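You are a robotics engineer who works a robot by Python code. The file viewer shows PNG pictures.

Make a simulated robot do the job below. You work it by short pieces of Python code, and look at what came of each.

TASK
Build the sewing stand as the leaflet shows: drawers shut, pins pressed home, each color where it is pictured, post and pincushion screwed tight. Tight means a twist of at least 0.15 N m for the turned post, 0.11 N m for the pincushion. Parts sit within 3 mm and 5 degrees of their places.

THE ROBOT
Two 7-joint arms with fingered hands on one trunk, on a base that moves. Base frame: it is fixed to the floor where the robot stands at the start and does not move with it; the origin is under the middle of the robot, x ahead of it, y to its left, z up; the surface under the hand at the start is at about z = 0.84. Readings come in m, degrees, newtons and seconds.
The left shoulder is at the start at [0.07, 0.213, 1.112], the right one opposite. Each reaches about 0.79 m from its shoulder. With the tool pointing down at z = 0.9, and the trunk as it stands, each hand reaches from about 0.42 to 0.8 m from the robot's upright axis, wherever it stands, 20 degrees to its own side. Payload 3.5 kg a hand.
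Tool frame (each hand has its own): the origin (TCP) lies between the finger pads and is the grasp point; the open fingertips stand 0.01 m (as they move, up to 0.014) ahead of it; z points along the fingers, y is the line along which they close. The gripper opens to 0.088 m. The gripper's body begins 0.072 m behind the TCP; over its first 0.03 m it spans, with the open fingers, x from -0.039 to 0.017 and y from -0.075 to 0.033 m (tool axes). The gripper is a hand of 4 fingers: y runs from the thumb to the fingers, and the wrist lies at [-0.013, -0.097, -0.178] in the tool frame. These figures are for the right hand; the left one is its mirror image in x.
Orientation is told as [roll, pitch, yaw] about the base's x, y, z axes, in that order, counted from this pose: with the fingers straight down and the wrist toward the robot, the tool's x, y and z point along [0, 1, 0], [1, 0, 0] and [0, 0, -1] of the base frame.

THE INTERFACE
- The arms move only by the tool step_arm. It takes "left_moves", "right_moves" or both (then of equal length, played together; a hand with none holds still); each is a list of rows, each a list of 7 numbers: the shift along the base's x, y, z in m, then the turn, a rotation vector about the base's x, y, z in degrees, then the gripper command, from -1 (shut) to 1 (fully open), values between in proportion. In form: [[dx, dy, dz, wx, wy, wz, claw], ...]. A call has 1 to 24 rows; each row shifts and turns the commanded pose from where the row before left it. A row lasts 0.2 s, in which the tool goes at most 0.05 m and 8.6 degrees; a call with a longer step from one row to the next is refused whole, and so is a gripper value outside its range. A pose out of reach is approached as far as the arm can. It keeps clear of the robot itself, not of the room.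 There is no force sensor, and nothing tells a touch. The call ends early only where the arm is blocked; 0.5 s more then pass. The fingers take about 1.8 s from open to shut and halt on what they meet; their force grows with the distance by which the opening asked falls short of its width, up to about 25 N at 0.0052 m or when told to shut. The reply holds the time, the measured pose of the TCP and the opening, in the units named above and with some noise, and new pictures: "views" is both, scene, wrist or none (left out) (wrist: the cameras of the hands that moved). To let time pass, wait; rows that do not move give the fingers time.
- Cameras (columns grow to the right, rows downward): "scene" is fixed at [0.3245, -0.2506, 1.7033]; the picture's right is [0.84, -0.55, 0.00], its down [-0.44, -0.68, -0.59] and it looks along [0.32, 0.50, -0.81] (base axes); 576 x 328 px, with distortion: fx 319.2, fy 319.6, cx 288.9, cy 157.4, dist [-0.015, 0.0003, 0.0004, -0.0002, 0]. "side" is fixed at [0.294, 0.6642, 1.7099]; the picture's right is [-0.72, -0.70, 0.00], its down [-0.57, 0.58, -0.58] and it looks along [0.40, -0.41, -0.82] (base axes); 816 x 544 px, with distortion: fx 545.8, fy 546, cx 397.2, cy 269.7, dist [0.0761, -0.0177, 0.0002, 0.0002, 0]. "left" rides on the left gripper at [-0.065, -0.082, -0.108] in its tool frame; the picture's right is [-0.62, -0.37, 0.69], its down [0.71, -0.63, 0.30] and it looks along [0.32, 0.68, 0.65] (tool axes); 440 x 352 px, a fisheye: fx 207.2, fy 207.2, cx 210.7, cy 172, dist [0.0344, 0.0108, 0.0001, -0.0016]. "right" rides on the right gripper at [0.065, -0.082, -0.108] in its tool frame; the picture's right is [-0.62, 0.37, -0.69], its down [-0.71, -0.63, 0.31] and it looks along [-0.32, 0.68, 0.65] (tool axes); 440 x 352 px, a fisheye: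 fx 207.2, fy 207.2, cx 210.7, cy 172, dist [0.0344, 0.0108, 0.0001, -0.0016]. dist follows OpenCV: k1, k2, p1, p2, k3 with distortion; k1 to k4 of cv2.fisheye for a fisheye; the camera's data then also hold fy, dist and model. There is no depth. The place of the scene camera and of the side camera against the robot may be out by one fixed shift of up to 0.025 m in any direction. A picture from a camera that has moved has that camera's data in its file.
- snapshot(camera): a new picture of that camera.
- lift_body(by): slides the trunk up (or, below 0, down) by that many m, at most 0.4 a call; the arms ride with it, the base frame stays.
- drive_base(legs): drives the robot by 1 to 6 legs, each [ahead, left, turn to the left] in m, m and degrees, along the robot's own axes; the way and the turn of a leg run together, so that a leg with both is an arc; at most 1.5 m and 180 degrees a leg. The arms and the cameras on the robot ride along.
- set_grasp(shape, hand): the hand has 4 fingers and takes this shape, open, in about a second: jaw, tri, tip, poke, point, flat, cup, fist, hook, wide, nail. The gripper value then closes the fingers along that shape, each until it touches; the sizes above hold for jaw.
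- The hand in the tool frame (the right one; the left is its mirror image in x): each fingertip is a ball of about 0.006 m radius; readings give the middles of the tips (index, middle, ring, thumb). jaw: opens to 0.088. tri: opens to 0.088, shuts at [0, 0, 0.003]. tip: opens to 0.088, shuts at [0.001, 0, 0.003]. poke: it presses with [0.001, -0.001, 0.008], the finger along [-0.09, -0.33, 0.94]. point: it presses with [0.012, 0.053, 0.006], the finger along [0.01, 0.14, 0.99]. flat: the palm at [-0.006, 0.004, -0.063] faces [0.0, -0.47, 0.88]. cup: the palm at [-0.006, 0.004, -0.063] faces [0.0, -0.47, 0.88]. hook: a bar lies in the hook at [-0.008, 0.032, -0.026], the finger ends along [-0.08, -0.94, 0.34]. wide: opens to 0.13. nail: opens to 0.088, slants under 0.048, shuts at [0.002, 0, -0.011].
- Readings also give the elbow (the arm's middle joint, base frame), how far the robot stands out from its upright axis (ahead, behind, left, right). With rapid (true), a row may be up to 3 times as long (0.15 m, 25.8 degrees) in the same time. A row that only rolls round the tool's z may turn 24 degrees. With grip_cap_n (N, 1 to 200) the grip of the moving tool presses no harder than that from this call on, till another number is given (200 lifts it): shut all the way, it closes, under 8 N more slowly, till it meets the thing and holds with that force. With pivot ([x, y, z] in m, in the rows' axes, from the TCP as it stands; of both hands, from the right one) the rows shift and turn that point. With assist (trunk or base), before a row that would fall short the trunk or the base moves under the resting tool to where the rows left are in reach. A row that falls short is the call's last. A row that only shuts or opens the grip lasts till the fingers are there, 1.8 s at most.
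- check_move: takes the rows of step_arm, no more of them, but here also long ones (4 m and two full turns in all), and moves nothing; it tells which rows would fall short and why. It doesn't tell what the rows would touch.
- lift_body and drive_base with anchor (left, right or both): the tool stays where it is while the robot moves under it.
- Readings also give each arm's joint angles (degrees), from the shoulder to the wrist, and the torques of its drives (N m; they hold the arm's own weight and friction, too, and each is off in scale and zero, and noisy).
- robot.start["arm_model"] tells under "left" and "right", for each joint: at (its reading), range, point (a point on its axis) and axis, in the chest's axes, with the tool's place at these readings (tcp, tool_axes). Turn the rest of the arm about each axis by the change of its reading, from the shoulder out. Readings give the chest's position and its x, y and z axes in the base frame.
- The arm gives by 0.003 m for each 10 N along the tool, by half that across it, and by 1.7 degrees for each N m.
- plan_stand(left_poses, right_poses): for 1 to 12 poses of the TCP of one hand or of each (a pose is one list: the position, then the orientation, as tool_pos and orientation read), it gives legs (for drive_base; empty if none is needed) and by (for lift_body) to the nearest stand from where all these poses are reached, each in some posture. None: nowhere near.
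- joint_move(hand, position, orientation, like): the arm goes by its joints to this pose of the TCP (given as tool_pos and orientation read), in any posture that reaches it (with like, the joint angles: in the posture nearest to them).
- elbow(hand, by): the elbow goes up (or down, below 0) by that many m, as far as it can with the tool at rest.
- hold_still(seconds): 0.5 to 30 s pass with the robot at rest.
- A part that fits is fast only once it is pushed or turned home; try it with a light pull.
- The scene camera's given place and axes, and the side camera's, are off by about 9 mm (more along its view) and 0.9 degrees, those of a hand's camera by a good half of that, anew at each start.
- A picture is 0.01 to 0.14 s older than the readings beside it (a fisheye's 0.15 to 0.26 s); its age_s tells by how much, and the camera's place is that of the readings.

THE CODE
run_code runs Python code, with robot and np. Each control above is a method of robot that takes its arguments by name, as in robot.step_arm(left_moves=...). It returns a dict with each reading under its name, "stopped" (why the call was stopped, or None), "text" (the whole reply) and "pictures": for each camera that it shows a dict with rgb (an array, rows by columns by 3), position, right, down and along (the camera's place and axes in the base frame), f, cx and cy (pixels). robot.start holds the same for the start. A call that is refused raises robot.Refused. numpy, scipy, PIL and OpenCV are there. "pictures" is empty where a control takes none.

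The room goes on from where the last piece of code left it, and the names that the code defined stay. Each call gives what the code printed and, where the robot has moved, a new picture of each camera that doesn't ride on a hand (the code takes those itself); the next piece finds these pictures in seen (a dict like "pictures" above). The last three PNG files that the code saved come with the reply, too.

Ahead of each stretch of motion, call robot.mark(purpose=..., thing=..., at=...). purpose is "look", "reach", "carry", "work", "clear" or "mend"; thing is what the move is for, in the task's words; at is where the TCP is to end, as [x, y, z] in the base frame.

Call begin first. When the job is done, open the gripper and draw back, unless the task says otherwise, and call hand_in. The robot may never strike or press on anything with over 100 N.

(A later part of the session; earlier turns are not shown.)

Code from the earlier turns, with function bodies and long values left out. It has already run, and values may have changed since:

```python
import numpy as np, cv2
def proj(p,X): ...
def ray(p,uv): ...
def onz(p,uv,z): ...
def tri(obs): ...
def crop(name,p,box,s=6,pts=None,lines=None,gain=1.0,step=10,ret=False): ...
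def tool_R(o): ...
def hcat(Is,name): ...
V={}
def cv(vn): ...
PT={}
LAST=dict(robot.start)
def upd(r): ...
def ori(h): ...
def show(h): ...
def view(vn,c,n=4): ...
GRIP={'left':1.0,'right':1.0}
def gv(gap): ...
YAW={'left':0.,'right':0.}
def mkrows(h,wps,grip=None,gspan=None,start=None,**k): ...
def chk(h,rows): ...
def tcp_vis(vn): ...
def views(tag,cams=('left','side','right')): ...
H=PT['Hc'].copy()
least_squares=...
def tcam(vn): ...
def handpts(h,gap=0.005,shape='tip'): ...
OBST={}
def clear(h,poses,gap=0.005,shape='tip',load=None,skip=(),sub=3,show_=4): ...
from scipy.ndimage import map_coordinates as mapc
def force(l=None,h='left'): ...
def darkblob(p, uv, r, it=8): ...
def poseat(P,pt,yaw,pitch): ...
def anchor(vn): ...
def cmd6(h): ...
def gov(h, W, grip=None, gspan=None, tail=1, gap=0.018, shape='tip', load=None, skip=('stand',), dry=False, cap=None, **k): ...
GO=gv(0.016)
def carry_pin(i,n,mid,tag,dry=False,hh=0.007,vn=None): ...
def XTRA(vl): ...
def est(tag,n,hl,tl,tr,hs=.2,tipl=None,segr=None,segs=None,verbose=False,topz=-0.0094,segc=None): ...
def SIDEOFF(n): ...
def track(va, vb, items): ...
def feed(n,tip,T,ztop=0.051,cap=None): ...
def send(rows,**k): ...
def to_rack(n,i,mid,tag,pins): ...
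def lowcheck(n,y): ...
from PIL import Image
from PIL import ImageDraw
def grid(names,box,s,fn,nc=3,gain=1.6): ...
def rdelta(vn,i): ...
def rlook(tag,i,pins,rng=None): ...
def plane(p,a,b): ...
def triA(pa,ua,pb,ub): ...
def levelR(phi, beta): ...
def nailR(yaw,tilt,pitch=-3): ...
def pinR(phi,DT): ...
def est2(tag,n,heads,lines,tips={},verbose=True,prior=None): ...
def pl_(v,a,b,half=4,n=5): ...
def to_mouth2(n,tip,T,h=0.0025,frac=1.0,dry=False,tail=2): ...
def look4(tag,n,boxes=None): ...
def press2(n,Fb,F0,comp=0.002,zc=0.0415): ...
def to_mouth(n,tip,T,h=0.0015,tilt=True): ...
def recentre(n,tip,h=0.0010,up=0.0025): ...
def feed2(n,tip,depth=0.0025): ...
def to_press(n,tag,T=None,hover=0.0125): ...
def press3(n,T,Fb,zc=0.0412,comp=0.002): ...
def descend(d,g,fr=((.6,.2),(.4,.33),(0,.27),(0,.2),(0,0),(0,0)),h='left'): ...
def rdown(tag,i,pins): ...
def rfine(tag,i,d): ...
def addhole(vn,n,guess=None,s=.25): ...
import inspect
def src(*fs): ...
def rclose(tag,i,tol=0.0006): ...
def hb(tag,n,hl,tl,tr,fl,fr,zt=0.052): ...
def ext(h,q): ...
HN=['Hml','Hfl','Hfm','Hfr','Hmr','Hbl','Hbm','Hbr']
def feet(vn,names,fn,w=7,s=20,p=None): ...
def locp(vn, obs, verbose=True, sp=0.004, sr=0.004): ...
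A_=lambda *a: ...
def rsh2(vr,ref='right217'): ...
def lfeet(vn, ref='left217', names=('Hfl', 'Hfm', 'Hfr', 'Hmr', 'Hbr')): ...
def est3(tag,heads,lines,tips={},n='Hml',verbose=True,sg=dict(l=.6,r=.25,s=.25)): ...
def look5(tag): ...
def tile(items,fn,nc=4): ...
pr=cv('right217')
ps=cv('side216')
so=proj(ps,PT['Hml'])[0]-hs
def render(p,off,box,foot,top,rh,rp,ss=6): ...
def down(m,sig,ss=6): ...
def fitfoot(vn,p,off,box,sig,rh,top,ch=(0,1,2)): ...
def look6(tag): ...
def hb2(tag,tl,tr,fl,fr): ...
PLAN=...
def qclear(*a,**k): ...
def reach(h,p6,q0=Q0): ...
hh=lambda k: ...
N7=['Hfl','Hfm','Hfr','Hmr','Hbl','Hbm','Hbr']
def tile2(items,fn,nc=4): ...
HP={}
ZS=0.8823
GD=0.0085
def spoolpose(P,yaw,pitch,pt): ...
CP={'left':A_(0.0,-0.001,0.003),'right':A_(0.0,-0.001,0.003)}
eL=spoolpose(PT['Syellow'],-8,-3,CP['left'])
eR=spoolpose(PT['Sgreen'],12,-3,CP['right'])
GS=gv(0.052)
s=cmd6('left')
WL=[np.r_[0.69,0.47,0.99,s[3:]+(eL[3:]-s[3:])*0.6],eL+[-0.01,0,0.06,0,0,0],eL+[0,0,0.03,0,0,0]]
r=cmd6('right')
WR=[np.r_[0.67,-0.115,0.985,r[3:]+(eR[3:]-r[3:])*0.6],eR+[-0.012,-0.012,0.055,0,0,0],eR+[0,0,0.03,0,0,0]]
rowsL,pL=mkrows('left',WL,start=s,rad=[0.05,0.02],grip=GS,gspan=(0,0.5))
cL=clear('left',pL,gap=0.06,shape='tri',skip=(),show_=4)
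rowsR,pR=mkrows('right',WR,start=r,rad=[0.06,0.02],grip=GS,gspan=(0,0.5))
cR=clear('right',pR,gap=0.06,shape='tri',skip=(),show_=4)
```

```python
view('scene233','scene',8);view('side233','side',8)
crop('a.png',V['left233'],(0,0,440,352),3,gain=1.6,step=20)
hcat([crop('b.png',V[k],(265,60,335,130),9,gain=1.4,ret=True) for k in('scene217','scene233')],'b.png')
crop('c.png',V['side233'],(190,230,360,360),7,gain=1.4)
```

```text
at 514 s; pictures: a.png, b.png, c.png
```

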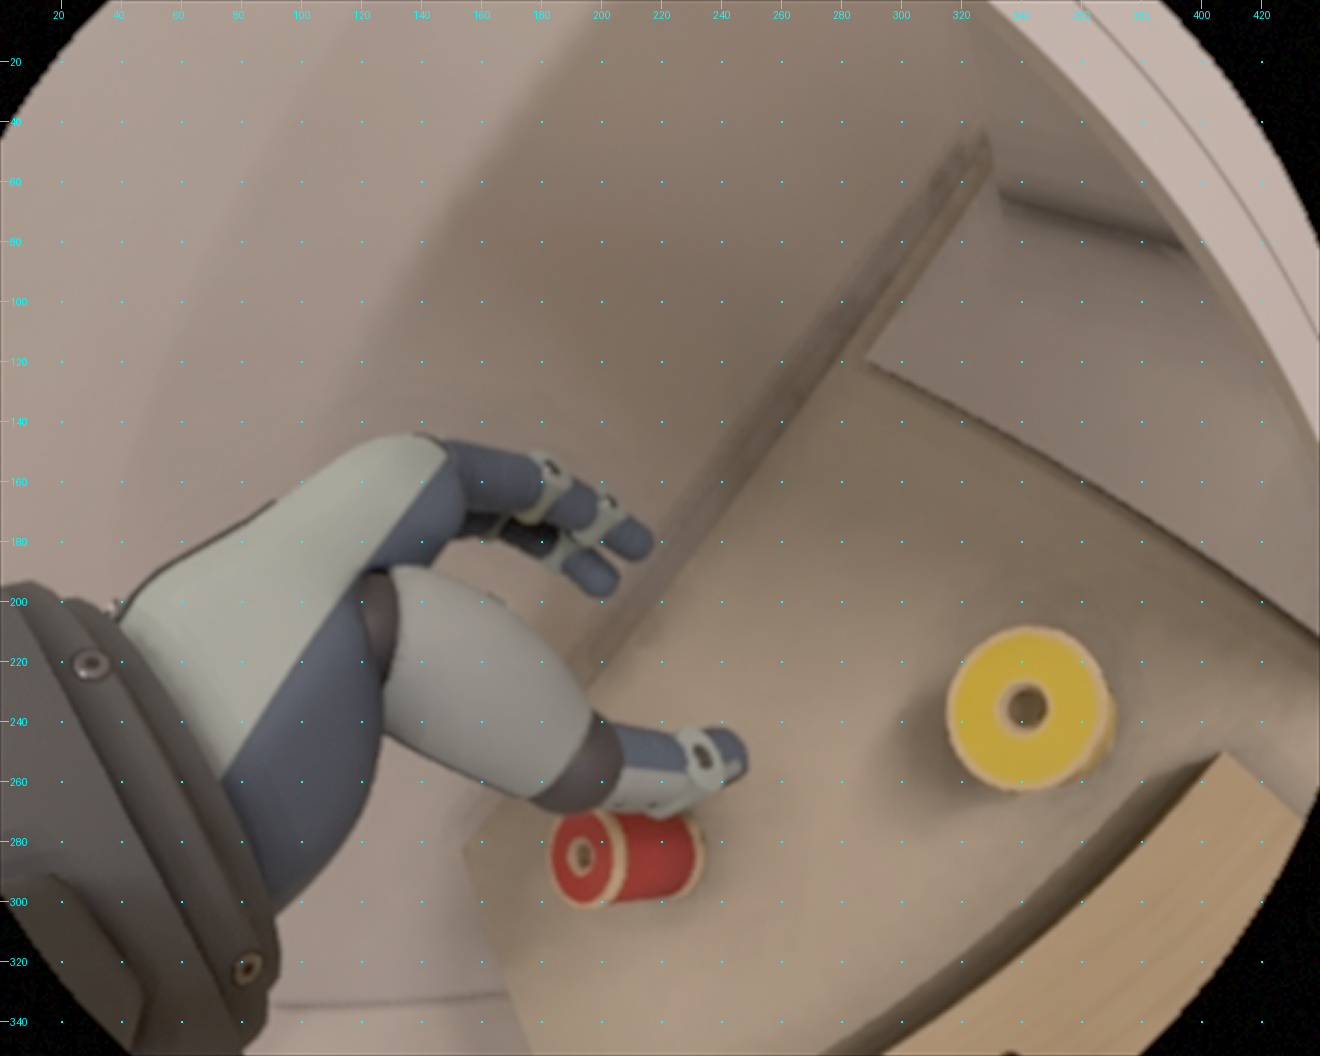

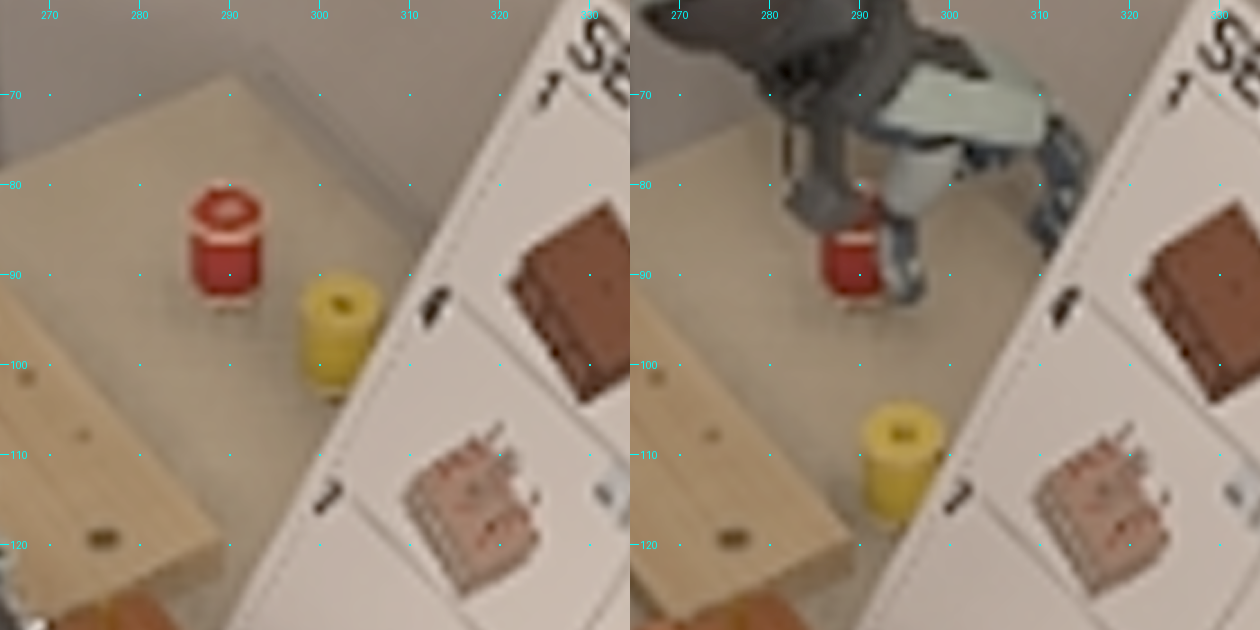

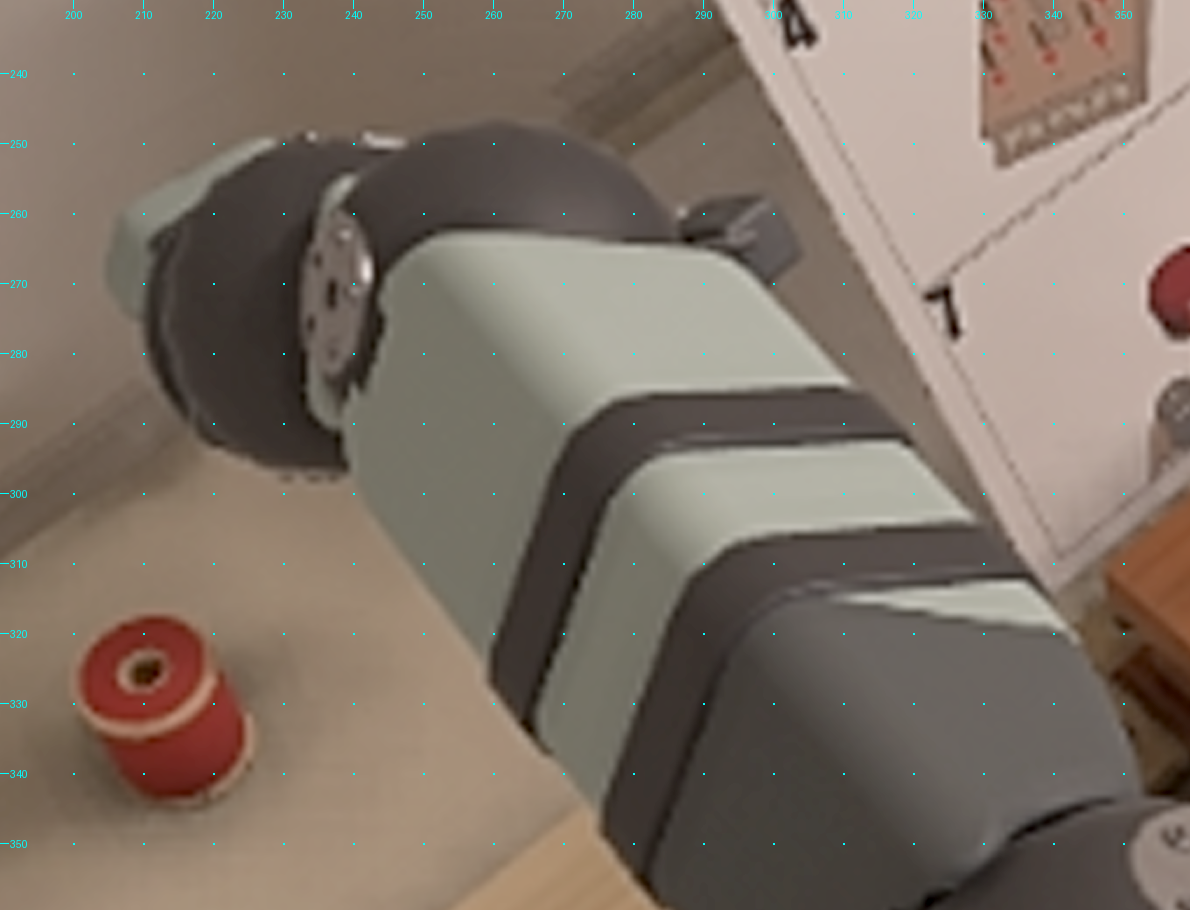

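```python
def labeledges(vn,P,c=None,R=np.eye(3),ro=0.0143,ri=0.0056,win=0.003,nang=48):
    c=cv(vn) if c is None else c;im=V[vn]['rgb'].astype(float);ang=np.arange(nang)*2*np.pi/nang;E=np.c_[np.cos(ang),np.sin(ang),0*ang]@R.T
    smp=lambda uv:np.stack([mapc(im[...,k],[uv[:,1],uv[:,0]],order=1,mode='nearest') for k in range(3)],-1)
    mid=smp(proj(c,P+E*0.0098));col=np.median(mid,0);out=[]
    for a,e,m in zip(ang,E,mid):
        if np.linalg.norm(m-col)>0.35*np.linalg.norm(col)+6: continue
        for r0,sg in((ro,1),(ri,-1)):
            rs=r0+sg*np.arange(-win,win*0.8,0.0001);uv=proj(c,P+rs[:,None]*e);d=np.linalg.norm(smp(uv)-m,axis=1)
            g=np.gradient(d);i=g[3:-3].argmax()+3
            if d[:4].mean()<0.3*d.max() and d.max()>14 and 4<i<len(rs)-5: out.append((uv[i],r0,a))
    return out
def spfit(vn,P,c=None,R=np.eye(3),z=None,sz=0.001,radii=False,its=3,verbose=True):
    c=cv(vn) if c is None else c;P=np.array(P,float);z0=P[2] if z is None else z;rr=list(RAD)
    for it in range(its):
        ob=labeledges(vn,P,c,R,rr[0],rr[1],win=0.003 if it==0 else 0.0022);D=np.array([ray(c,o[0]) for o in ob]);out=np.array([o[1]==rr[0] for o in ob])
        def f(x):
            nrm=R[:,2];G=c['position']+D*(((x[:3]-c['position'])@nrm)/(D@nrm))[:,None];r=np.linalg.norm(G-x[:3],axis=1)
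            return np.r_[(r-np.where(out,x[3],x[4]))/0.0003,(x[2]-z0)/sz,(x[3:]-RAD)/(0.002 if radii else 1e-5)]
        s=least_squares(f,np.r_[P,rr],x_scale=.001,loss='cauchy');P=s.x[:3];rr=list(s.x[3:])
    if verbose: print(vn,'top',P.round(4),'radii',(np.array(rr)*1000).round(2),'n',out.sum(),(~out).sum(),'rms',(np.median(np.abs(s.fun[:-3]))*0.3).round(2))
    return P,ob
RAD=np.array([0.0143,0.0056])
cl,cr=cv('left233'),cv('right233')
Y,obY=spfit('left233',onz(cl,A_(341.8,235.5),ZS),sz=1e-4,radii=True);G_,obG=spfit('right233',onz(cr,A_(178.6,205.0),ZS),sz=1e-4,radii=True)
hcat([crop('a.png',V['left233'],(305,200,380,272),9,gain=1.5,pts=[o[0] for o in obY],ret=True),crop('a.png',V['right233'],(135,175,205,240),10,gain=1.5,pts=[o[0] for o in obG],ret=True)],'a.png')
print('rack corner',[onz(cl,A_(*u),0.8624).round(4) for u in[(408,250),(434,273),(290,351)]],'leaflet flap',[onz(cl,A_(*u),0.843).round(3) for u in[(288,119),(438,212)]])
print('red',onz(cl,A_(193.8,285.0),ZS).round(4),tcp_vis('left233').round(4),cmd6('left').round(4),tcp_vis('right233').round(4),cmd6('right').round(4))
print(np.round(rowsL,3)[:, :3].tolist())
```

```text
left233 top [0.7841 0.4338 0.8823] radii [15.09  4.53] n 46 40 rms 0.16
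right233 top [ 0.8457 -0.0952  0.8823] radii [15.33  5.96] n 48 48 rms 0.19
rack corner [array([0.7468, 0.413 , 0.8624]), array([0.7242, 0.4126, 0.8624]), array([0.7487, 0.5194, 0.8624])] leaflet flap [array([0.91 , 0.377, 0.843]), array([0.744, 0.378, 0.843])]
red [0.841  0.5553 0.8823] [0.8524 0.4798 0.9072] [ 0.8505  0.4784  0.9069  0.     -3.     -8.    ] [ 0.8436 -0.0999  0.9053] [ 0.8439 -0.0973  0.9068 -0.     -3.     12.    ]
[[0.006, 0.007, -0.001], [0.018, 0.02, -0.002], [0.024, 0.026, -0.003], [0.025, 0.025, -0.004], [0.03, 0.018, -0.007], [0.033, 0.008, -0.01], [0.034, 0.002, -0.012], [0.034, 0.002, -0.012], [0.033, 0.002, -0.013], [0.014, 0.0, -0.022], [0.003, 0.0, -0.009]]
at 514 s; pictures: a.png
```

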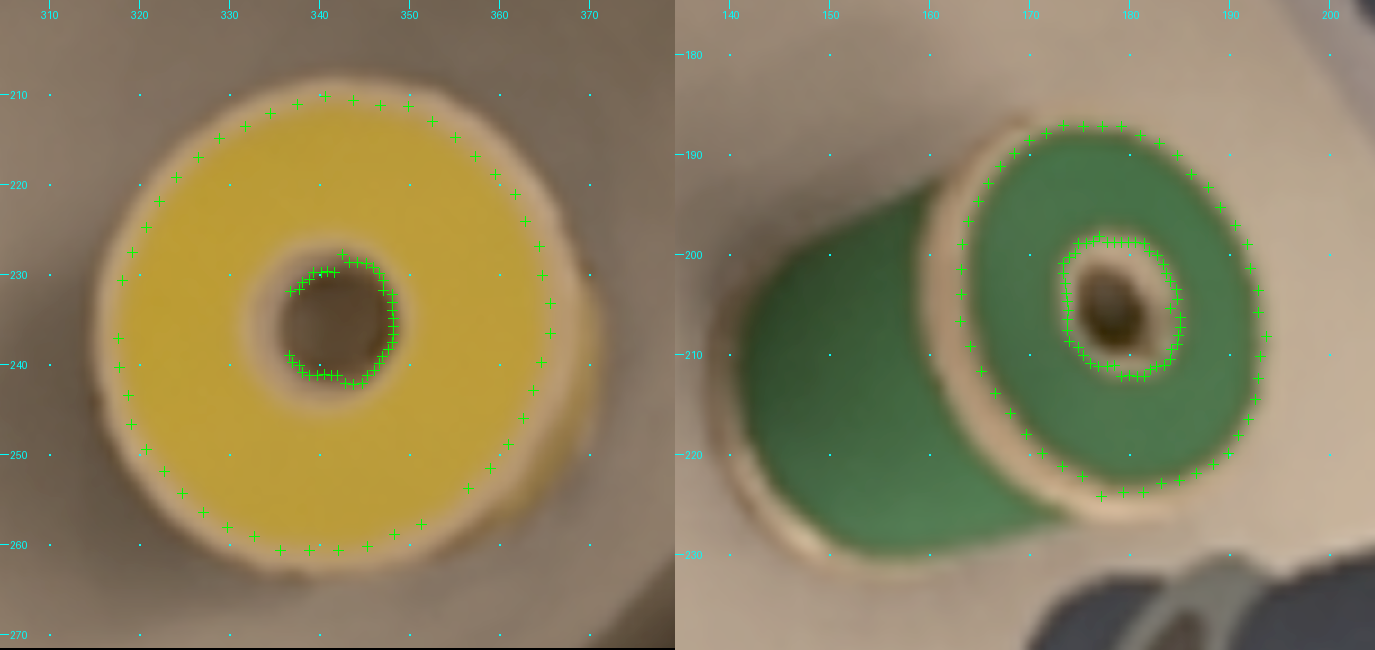

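```python
RAD=np.array([0.0152,0.0059]);GD=0.010
PT['Syellow']=Y.copy();OBST['Syellow']=(Y[:2],0.0167,0.884);OBST['Sgreen']=(G_[:2],0.0167,0.884)
anchor('left233');anchor('right233')
eL=spoolpose(Y,-8,-3,CP['left']);eR=spoolpose(G_,12,-3,CP['right'])
s=cmd6('left');r=cmd6('right')
rowsL,pL=mkrows('left',[eL+[0,0,0.033,0,0,0],eL],start=s,rad=0.008,v=0.022);cL=clear('left',pL,gap=0.052,shape='tri',skip=(),show_=4)
rowsR,pR=mkrows('right',[np.r_[eR[:2],r[2]-0.008,eR[3:]],eR],start=r,rad=0.004,v=0.010);cR=clear('right',pR,gap=0.052,shape='tri',skip=(),show_=4)
if min(cL[0][1][0],cR[0][1][0])>0.003:
    robot.mark(purpose='reach',thing='green spool (right hand), yellow spool (left hand; it had shifted)',at=[round(float(v),3) for v in eR[:3]])
    z=[[0,0,0,0,0,0,GS]]*2;send({'left':rowsL+z,'right':rowsR+z});show('left');show('right')
    views(234,('left','right'))
    def intool(vn,P): return tool_R(V[vn]['ori']).T@(P-tcp_vis(vn))
    Y2,o1=spfit('left234',Y,sz=0.002);G2,o2=spfit('right234',G_,sz=0.002);print((intool('left234',Y2)*1000).round(1),(intool('right234',G2)*1000).round(1))
    hcat([crop('a.png',V['left234'],(175,160,275,270),6,gain=1.5,pts=[o[0] for o in o1],ret=True),crop('a.png',V['right234'],(145,160,245,270),6,gain=1.5,pts=[o[0] for o in o2],ret=True)],'a.png')
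```

```text
clear [('Syellow', 1, 8.0, [0.013, -0.007, -0.01]), ('wall', 27, 0.0, [0.008, 0.042, -0.01]), ('Pbl', 37, 8.0, [-0.069, -0.09, -0.116]), ('leaflet', 37, 6.0, [-0.02, 0.033, -0.091])]
clear [('Sgreen', 1, 6.0, [-0.013, -0.007, -0.01]), ('Sblue', 27, 6.0, [-0.0, -0.039, -0.014]), ('leaflet', 33, 3.0, [0.02, -0.015, -0.11]), ('wall', 33, 3.0, [-0.008, 0.042, -0.01])]
at 514 s; pictures: none, as the robot has not moved
```

```python
exec(inspect.getsource(handpts).replace("(.033,.037,-.010)","(.033,.037,-.019)"))
cL=clear('left',pL,gap=0.052,shape='tri',skip=(),show_=4);cR=clear('right',pR,gap=0.052,shape='tri',skip=(),show_=4)
def intool(vn,P): return tool_R(V[vn]['ori']).T@(P-tcp_vis(vn))
if min(cL[0][1][0],cR[0][1][0])>0.003:
    robot.mark(purpose='reach',thing='green spool (right hand), yellow spool (left hand; it had shifted)',at=[round(float(v),3) for v in eR[:3]])
    z=[[0,0,0,0,0,0,GS]]*2;send({'left':rowsL+z,'right':rowsR+z});show('left');show('right')
    views(234,('left','right'))
    Y2,o1=spfit('left234',Y,sz=0.002);G2,o2=spfit('right234',G_,sz=0.002);print((intool('left234',Y2)*1000).round(1),(intool('right234',G2)*1000).round(1))
    hcat([crop('a.png',V['left234'],(175,160,275,270),6,gain=1.5,pts=[o[0] for o in o1],ret=True),crop('a.png',V['right234'],(145,160,245,270),6,gain=1.5,pts=[o[0] for o in o2],ret=True)],'a.png')
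```

```text
clear [('Syellow', 7, 6.7, [0.0, -0.032, 0.002]), ('wall', 27, 0.0, [0.008, 0.042, -0.01]), ('Pbl', 37, 8.0, [-0.069, -0.09, -0.116]), ('leaflet', 37, 6.0, [-0.02, 0.033, -0.091])]
clear [('Sgreen', 7, 3.7, [-0.0, -0.032, 0.002]), ('Sblue', 27, 6.0, [-0.0, -0.039, -0.014]), ('leaflet', 33, 3.0, [0.02, -0.015, -0.11]), ('wall', 33, 3.0, [-0.008, 0.042, -0.01])]
left t 516.0 pos [0.7841 0.4338 0.8734] ori [ 0. -3. -8.] gap 0.0527 q [110.5, 36.8, 51.9, 82.6, 35.2, 6.3, -49.8] stop None chest [0.1422, 0.205, 1.1083]
right t 516.0 pos [ 0.8464 -0.0976  0.8743] ori [-0.2 -2.6 11.8] gap 0.0533 q [97.1, 32.6, 68.0, 47.6, 39.9, -10.5, -76.9] stop None chest [0.1422, 0.205, 1.1083]
left234 top [0.7817 0.4326 0.8847] radii [15.2  5.9] n 26 30 rms 0.53
right234 top [ 0.8434 -0.0964  0.8834] radii [15.2  5.9] n 48 45 rms 0.22
[ -2.4  -2.  -12. ] [-2.3 -0.7 -7.8]
at 516 s; pictures: scene, side, a.png
```

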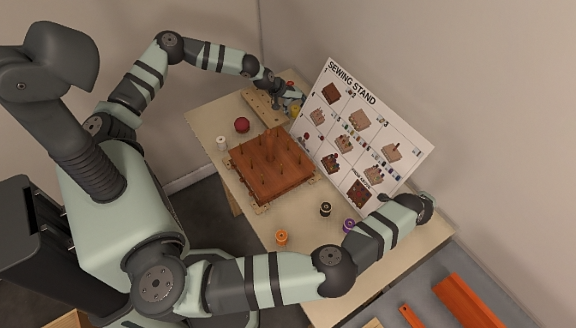

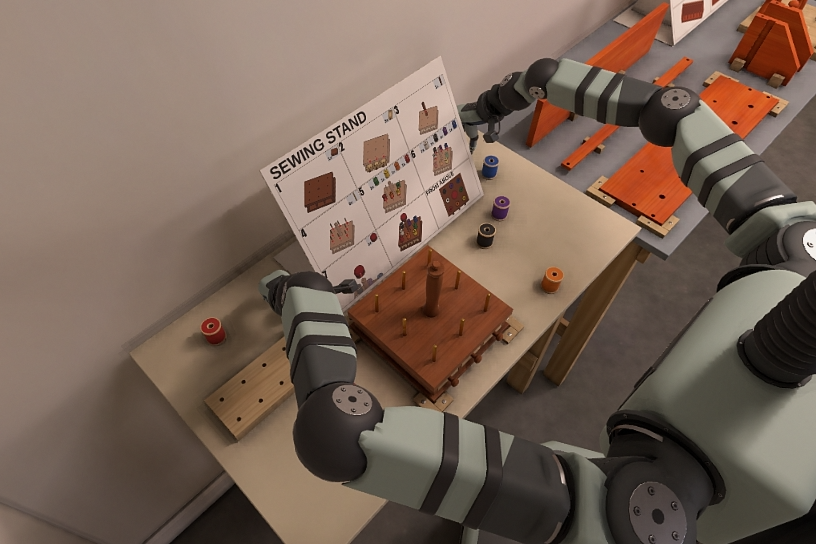

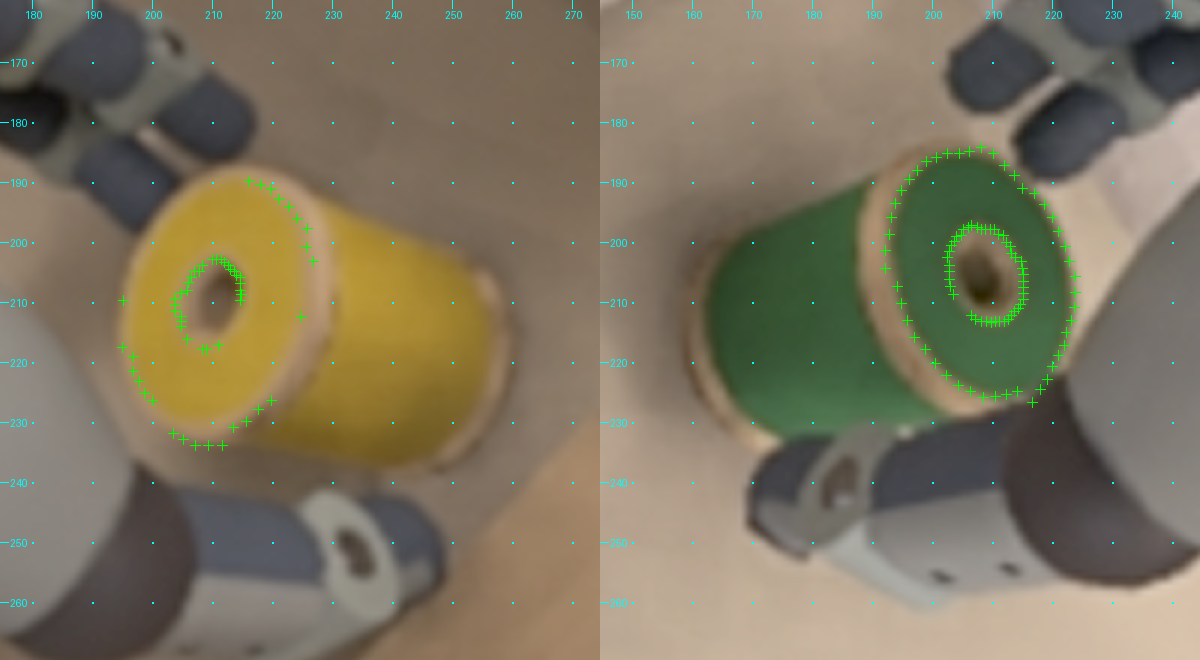

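```python
def labeledges(vn,P,c=None,R=np.eye(3),ro=0.0152,ri=0.0059,win=0.003,nang=48):
    c=cv(vn) if c is None else c;im=V[vn]['rgb'].astype(float);ang=np.arange(nang)*2*np.pi/nang;E=np.c_[np.cos(ang),np.sin(ang),0*ang]@R.T
    smp=lambda uv:np.stack([mapc(im[...,k],[uv[:,1],uv[:,0]],order=1,mode='nearest') for k in range(3)],-1)
    mid=smp(proj(c,P+E*0.0105));col=np.median(mid,0);out=[]
    warm=col[0]>1.9*col[2] and col[1]>0.45*col[0]
    feat=(lambda a:np.c_[260*a[:,2]/(a[:,0]+8)]) if warm else (lambda a:a)
    for a,e,m in zip(ang,E,mid):
        if np.linalg.norm(m-col)>0.3*np.linalg.norm(col)+6: continue
        for r0,sg in((ro,1),(ri,-1)):
            rs=r0+sg*np.arange(-win,win*0.7,0.0001);uv=proj(c,P+rs[:,None]*e);d=np.linalg.norm(feat(smp(uv))-feat(m[None]),axis=1)
            if d[:4].mean()<0.3*d.max() and d.max()>14:
                i=np.argmax(d>0.5*d.max())
                if 3<i<len(rs)-3: out.append((uv[i],r0,a))
    return out
Y2,o1=spfit('left234',Y,sz=0.002);print((intool('left234',Y2)*1000).round(1))
send({'left':[[0,0,0,0,0,0,-1]]*2,'right':[[0,0,0,0,0,0,-1]]*2},grip_cap_n=5);show('left');show('right');print(LAST['left_fingertips'],LAST['right_fingertips'],force()[0])
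views(235,('left','right'))
Y2,o1=spfit('left235',Y,sz=0.002);G2,o2=spfit('right235',G_,sz=0.002);print((intool('left235',Y2)*1000).round(1),(intool('right235',G2)*1000).round(1))
hcat([crop('a.png',V['left235'],(175,160,275,270),6,gain=1.5,pts=[o[0] for o in o1],ret=True),crop('a.png',V['right235'],(145,160,245,270),6,gain=1.5,pts=[o[0] for o in o2],ret=True)],'a.png')
```

```text
left234 top [0.7892 0.4353 0.878 ] radii [15.2   6.53] n 48 48 rms 0.13
[ 1.4  4.7 -4.9]
left t 518.1 pos [0.7842 0.4338 0.8733] ori [ 0. -3. -8.] gap 0.0273 q [110.5, 36.8, 51.9, 82.6, 35.2, 6.3, -49.8] stop None chest [0.1424, 0.205, 1.1083]
right t 518.1 pos [ 0.8465 -0.0974  0.8741] ori [-0.2 -2.6 11.8] gap 0.0277 q [97.1, 32.6, 68.0, 47.6, 40.0, -10.5, -76.9] stop None chest [0.1424, 0.205, 1.1083]
[[-0.0078, 0.0196, 0.0042], [0.0072, 0.0186, 0.0019], [0.0209, -0.0065, -0.0517], [0.0003, -0.0224, 0.0016]] [[0.008, 0.0176, 0.0024], [-0.0071, 0.0183, 0.0033], [-0.0212, -0.0059, -0.0507], [-0.0006, -0.0234, 0.0014]] [ 0.1  0.3 -0.3]
left235 top [0.787  0.4354 0.879 ] radii [15.2   6.44] n 48 48 rms 0.2
right235 top [ 0.8455 -0.0977  0.8815] radii [15.2   6.21] n 39 48 rms 0.2
[ 1.   2.5 -6.1] [-3.9  0.8 -6.1]
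at 518 s; pictures: scene, side, a.png
```

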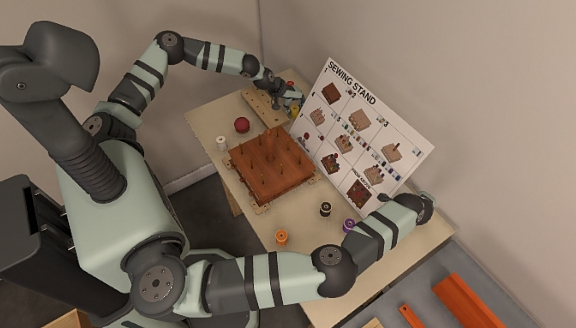

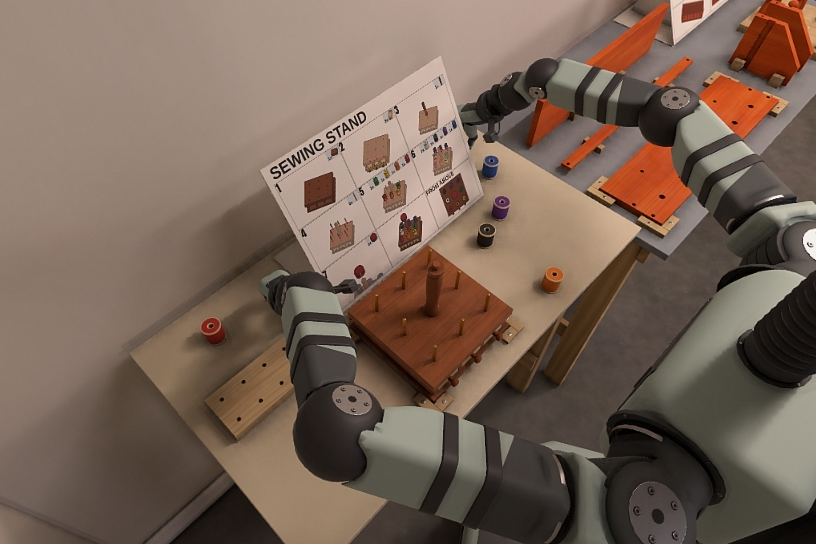

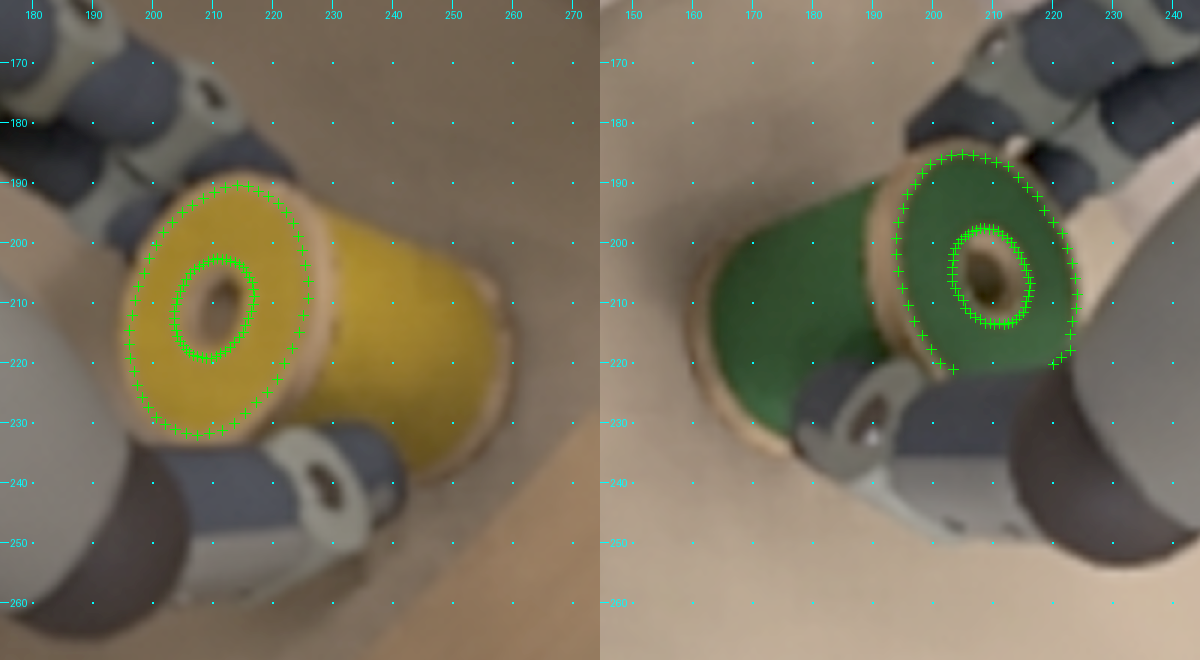

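```python
RAD=np.array([0.0147,0.0062]);SH=0.041
def sphold(vn,ax=None,guess=None,verbose=True):
    # top centre of the held spool in the tool frame: label outline plus the three fingertips
    h=V[vn]['cam'];tc=tcam(vn);ax=AX[h] if ax is None else ax;P=A_(0,-0.001,-0.009) if guess is None else guess
    e1=np.cross([0,1,0],ax);e1/=np.linalg.norm(e1);R=np.c_[e1,np.cross(ax,e1),ax];tips=V[vn]['tips'][[0,1,3]]
    for it in range(3):
        ob=labeledges(vn,P,tc,R,RAD[0],RAD[1],win=0.003 if it==0 else 0.0022);D=np.array([ray(tc,o[0]) for o in ob]);out=np.array([o[1]==RAD[0] for o in ob])
        def f(x):
            G=tc['position']+D*(((x[:3]-tc['position'])@ax)/(D@ax))[:,None];r=np.linalg.norm(G-x[:3],axis=1);w=tips-x[:3];rt=np.linalg.norm(w-np.outer(w@ax,ax),axis=1)
            return np.r_[(r-np.where(out,x[3],x[4]))/0.0003,(x[3:5]-RAD)/[0.0002,0.0004],(rt-0.0214)/0.0007]
        s=least_squares(f,np.r_[P,RAD],x_scale=.001,loss='soft_l1',f_scale=1.5);P=s.x[:3]
    if verbose: print(vn,'top in tool',(P*1000).round(1),'radii',(s.x[3:]*1000).round(2),'n',out.sum(),(~out).sum(),'tips res',s.fun[-3:].round(1))
    return P
def spoolover(vn,P,ax,fn=None,box=None,s=6):
    tc=tcam(vn);e1=np.cross([0,1,0],ax);e1/=np.linalg.norm(e1);e2=np.cross(ax,e1);a=np.linspace(0,6.3,40);L=[proj(tc,P+ax*z+0.0165*(np.outer(np.cos(a),e1)+np.outer(np.sin(a),e2))) for z in(0,SH)]
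    return crop('x.png',V[vn],box or ((175,160,295,270) if V[vn]['cam']=='left' else (125,160,245,270)),s,gain=1.5,lines=L,ret=True)
AX={h:tool_R(ori(h)).T@A_(0,0,-1) for h in('left','right')};SP={h:sphold(h+'235') for h in AX}
hcat([spoolover(h+'235',SP[h],AX[h]) for h in AX],'a.png')
def loadpts(h): return np.array([np.r_[SP[h]+AX[h]*z+0.0125*A_(np.cos(a),np.sin(a),0),0.004] for z in(0.004,0.02,0.037) for a in np.arange(8)*np.pi/4])
def hoverpose(h,n,yaw,hh=0.012,pitch=-3): return poseat(np.r_[HP[n][:2],H[2]+0.050+hh],SP[h]+AX[h]*SH,yaw,pitch)
OBST.pop('Syellow');OBST.pop('Sgreen')
anchor('left235');anchor('right235');s=cmd6('left');r=cmd6('right')
hR=hoverpose('right','Hmr',22);hL=hoverpose('left','Hfr',-68);wL=np.r_[0.535,0.385,1.005,hL[3:]]
WR=[r+[0,0,0.03,0,0,0],np.r_[0.79,-0.115,0.955,r[3:]],np.r_[0.63,-0.09,1.0,hR[3:]],hR+[0,-0.05,0.008,0,0,0],hR]
WL=[s+[0,0,0.04,0,0,0],np.r_[0.68,0.45,0.985,s[3:]+(hL[3:]-s[3:])*0.3],wL]
rowsR,pR=mkrows('right',WR,start=r,rad=[0.02,0.04,0.06,0.03]);cR=clear('right',pR,gap=0.03,shape='tri',skip=(),load=loadpts('right'))
rowsL,pL=mkrows('left',WL,start=s,rad=[0.025,0.05]);cL=clear('left',pL,gap=0.03,shape='tri',skip=(),load=loadpts('left'))
print(len(rowsL),len(rowsR),chk('left',rowsL)['text'][:100],chk('right',rowsR+[[0,0,-0.03,0,0,0,-1]]*2)['text'][:100])
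```

```text
left235 top in tool [-1.4 -0.4 -9.8] radii [14.66  6.25] n 48 48 tips res [ 0.4 -0.   0. ]
right235 top in tool [-1.9 -1.6 -9.5] radii [14.59  6.08] n 40 48 tips res [ 0.9 -0.4 -0.1]
clear [('Pmr', 12, 15.3, [0.011, -0.003, 0.027]), ('leaflet', 30, 2.0, [0.02, 0.009, -0.11]), ('Sblue', 31, 3.0, [-0.002, -0.016, 0.027]), ('post', 32, 16.0, [0.007, 0.036, -0.027])]
clear [('Pbl', 36, 0.0, [-0.069, -0.09, -0.116]), ('Pfl', 37, 12.0, [-0.01, 0.006, 0.027]), ('leaflet', 38, 0.3, [-0.02, 0.033, -0.11]), ('Pml', 48, 10.0, [-0.001, 0.01, 0.027])]
12 16 every row is in reach
left fingertips at the last pose, as now bent (base frame): [[0.534, 0.364, 1. every row is in reach
right fingertips at the last pose, as now bent (base frame): [[0.6, 0.223, 0.9
at 518 s; pictures: scene, side, a.png
```

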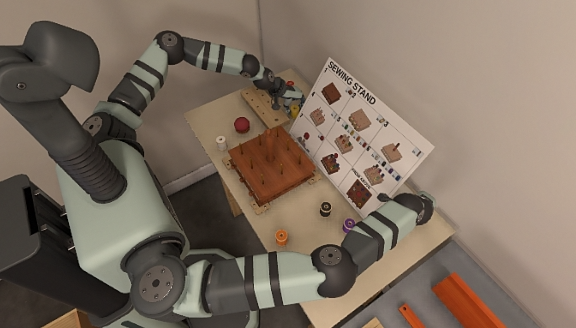

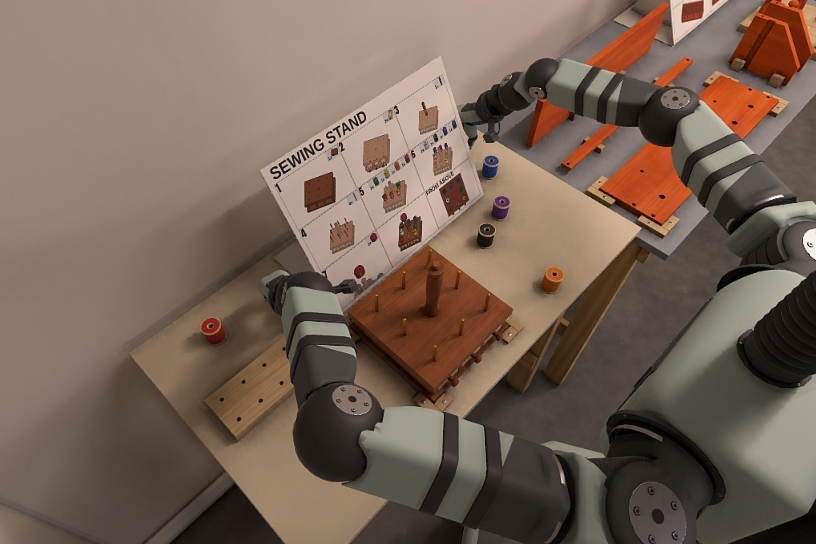

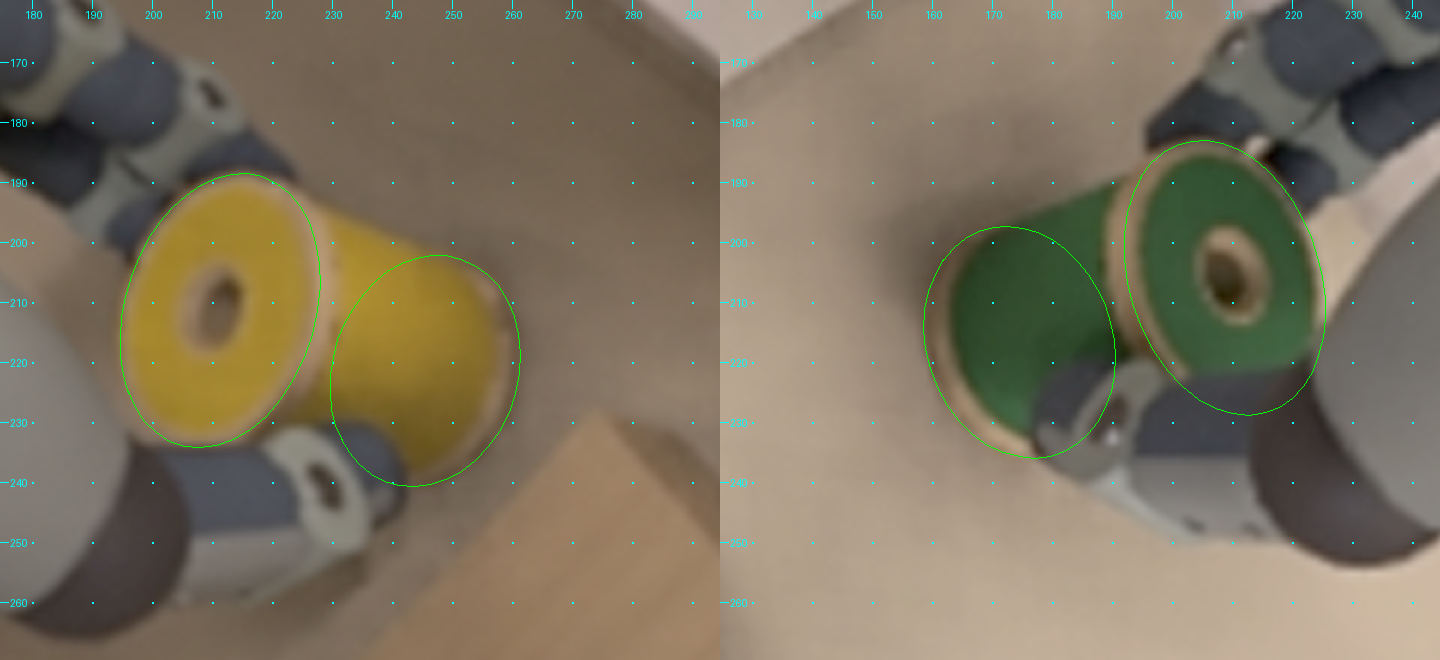

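```python
SH=0.0403
robot.mark(purpose='carry',thing='green spool (right hand), yellow spool (left hand)',at=[round(float(v),3) for v in hR[:3]-[0,0,0.062]])
z=[[0,0,0,0,0,0,-1]]*2;send({'left':rowsL+z,'right':rowsR+z});YAW['left']=-68;YAW['right']=22;show('left');show('right')
views(236,('left','right'));view('side236','side',6)
for h in AX: print((SP[h]*1000).round(1));SP[h]=sphold(h+'236',guess=SP[h])
hcat([spoolover(h+'236',SP[h],AX[h]) for h in AX],'a.png')
crop('b.png',V['right236'],(0,40,260,340),4,gain=1.6,pts=proj(cv('right236'),[PT[k] for k in HN]))
crop('c.png',V['left236'],(170,60,400,260),5,gain=1.6,pts=proj(cv('left236'),[PT[k] for k in HN]))
```

```text
left t 522.9 pos [0.5344 0.3817 1.0074] ori [ -0.2  -3.3 -67.9] gap 0.0273 q [142.2, 67.2, 56.9, 126.8, 47.5, -27.4, -84.0] stop None chest [0.1421, 0.2054, 1.1092]
right t 522.9 pos [0.5873 0.2086 0.9951] ori [ 0.  -3.4 22.1] gap 0.0266 q [123.8, 19.5, 80.7, 120.1, 68.5, 11.5, -9.4] stop None chest [0.1421, 0.2054, 1.1092]
[-1.4 -0.4 -9.8]
left236 top in tool [ -1.4  -0.3 -10.1] radii [14.49  6.37] n 41 41 tips res [ 0.3 -0.   0.1]
[-1.9 -1.6 -9.5]
right236 top in tool [-2.7 -0.9 -8.5] radii [14.48  6.18] n 39 46 tips res [ 0.6 -1.3 -1.2]
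at 523 s; pictures: scene, side, a.png, b.png, c.png
```

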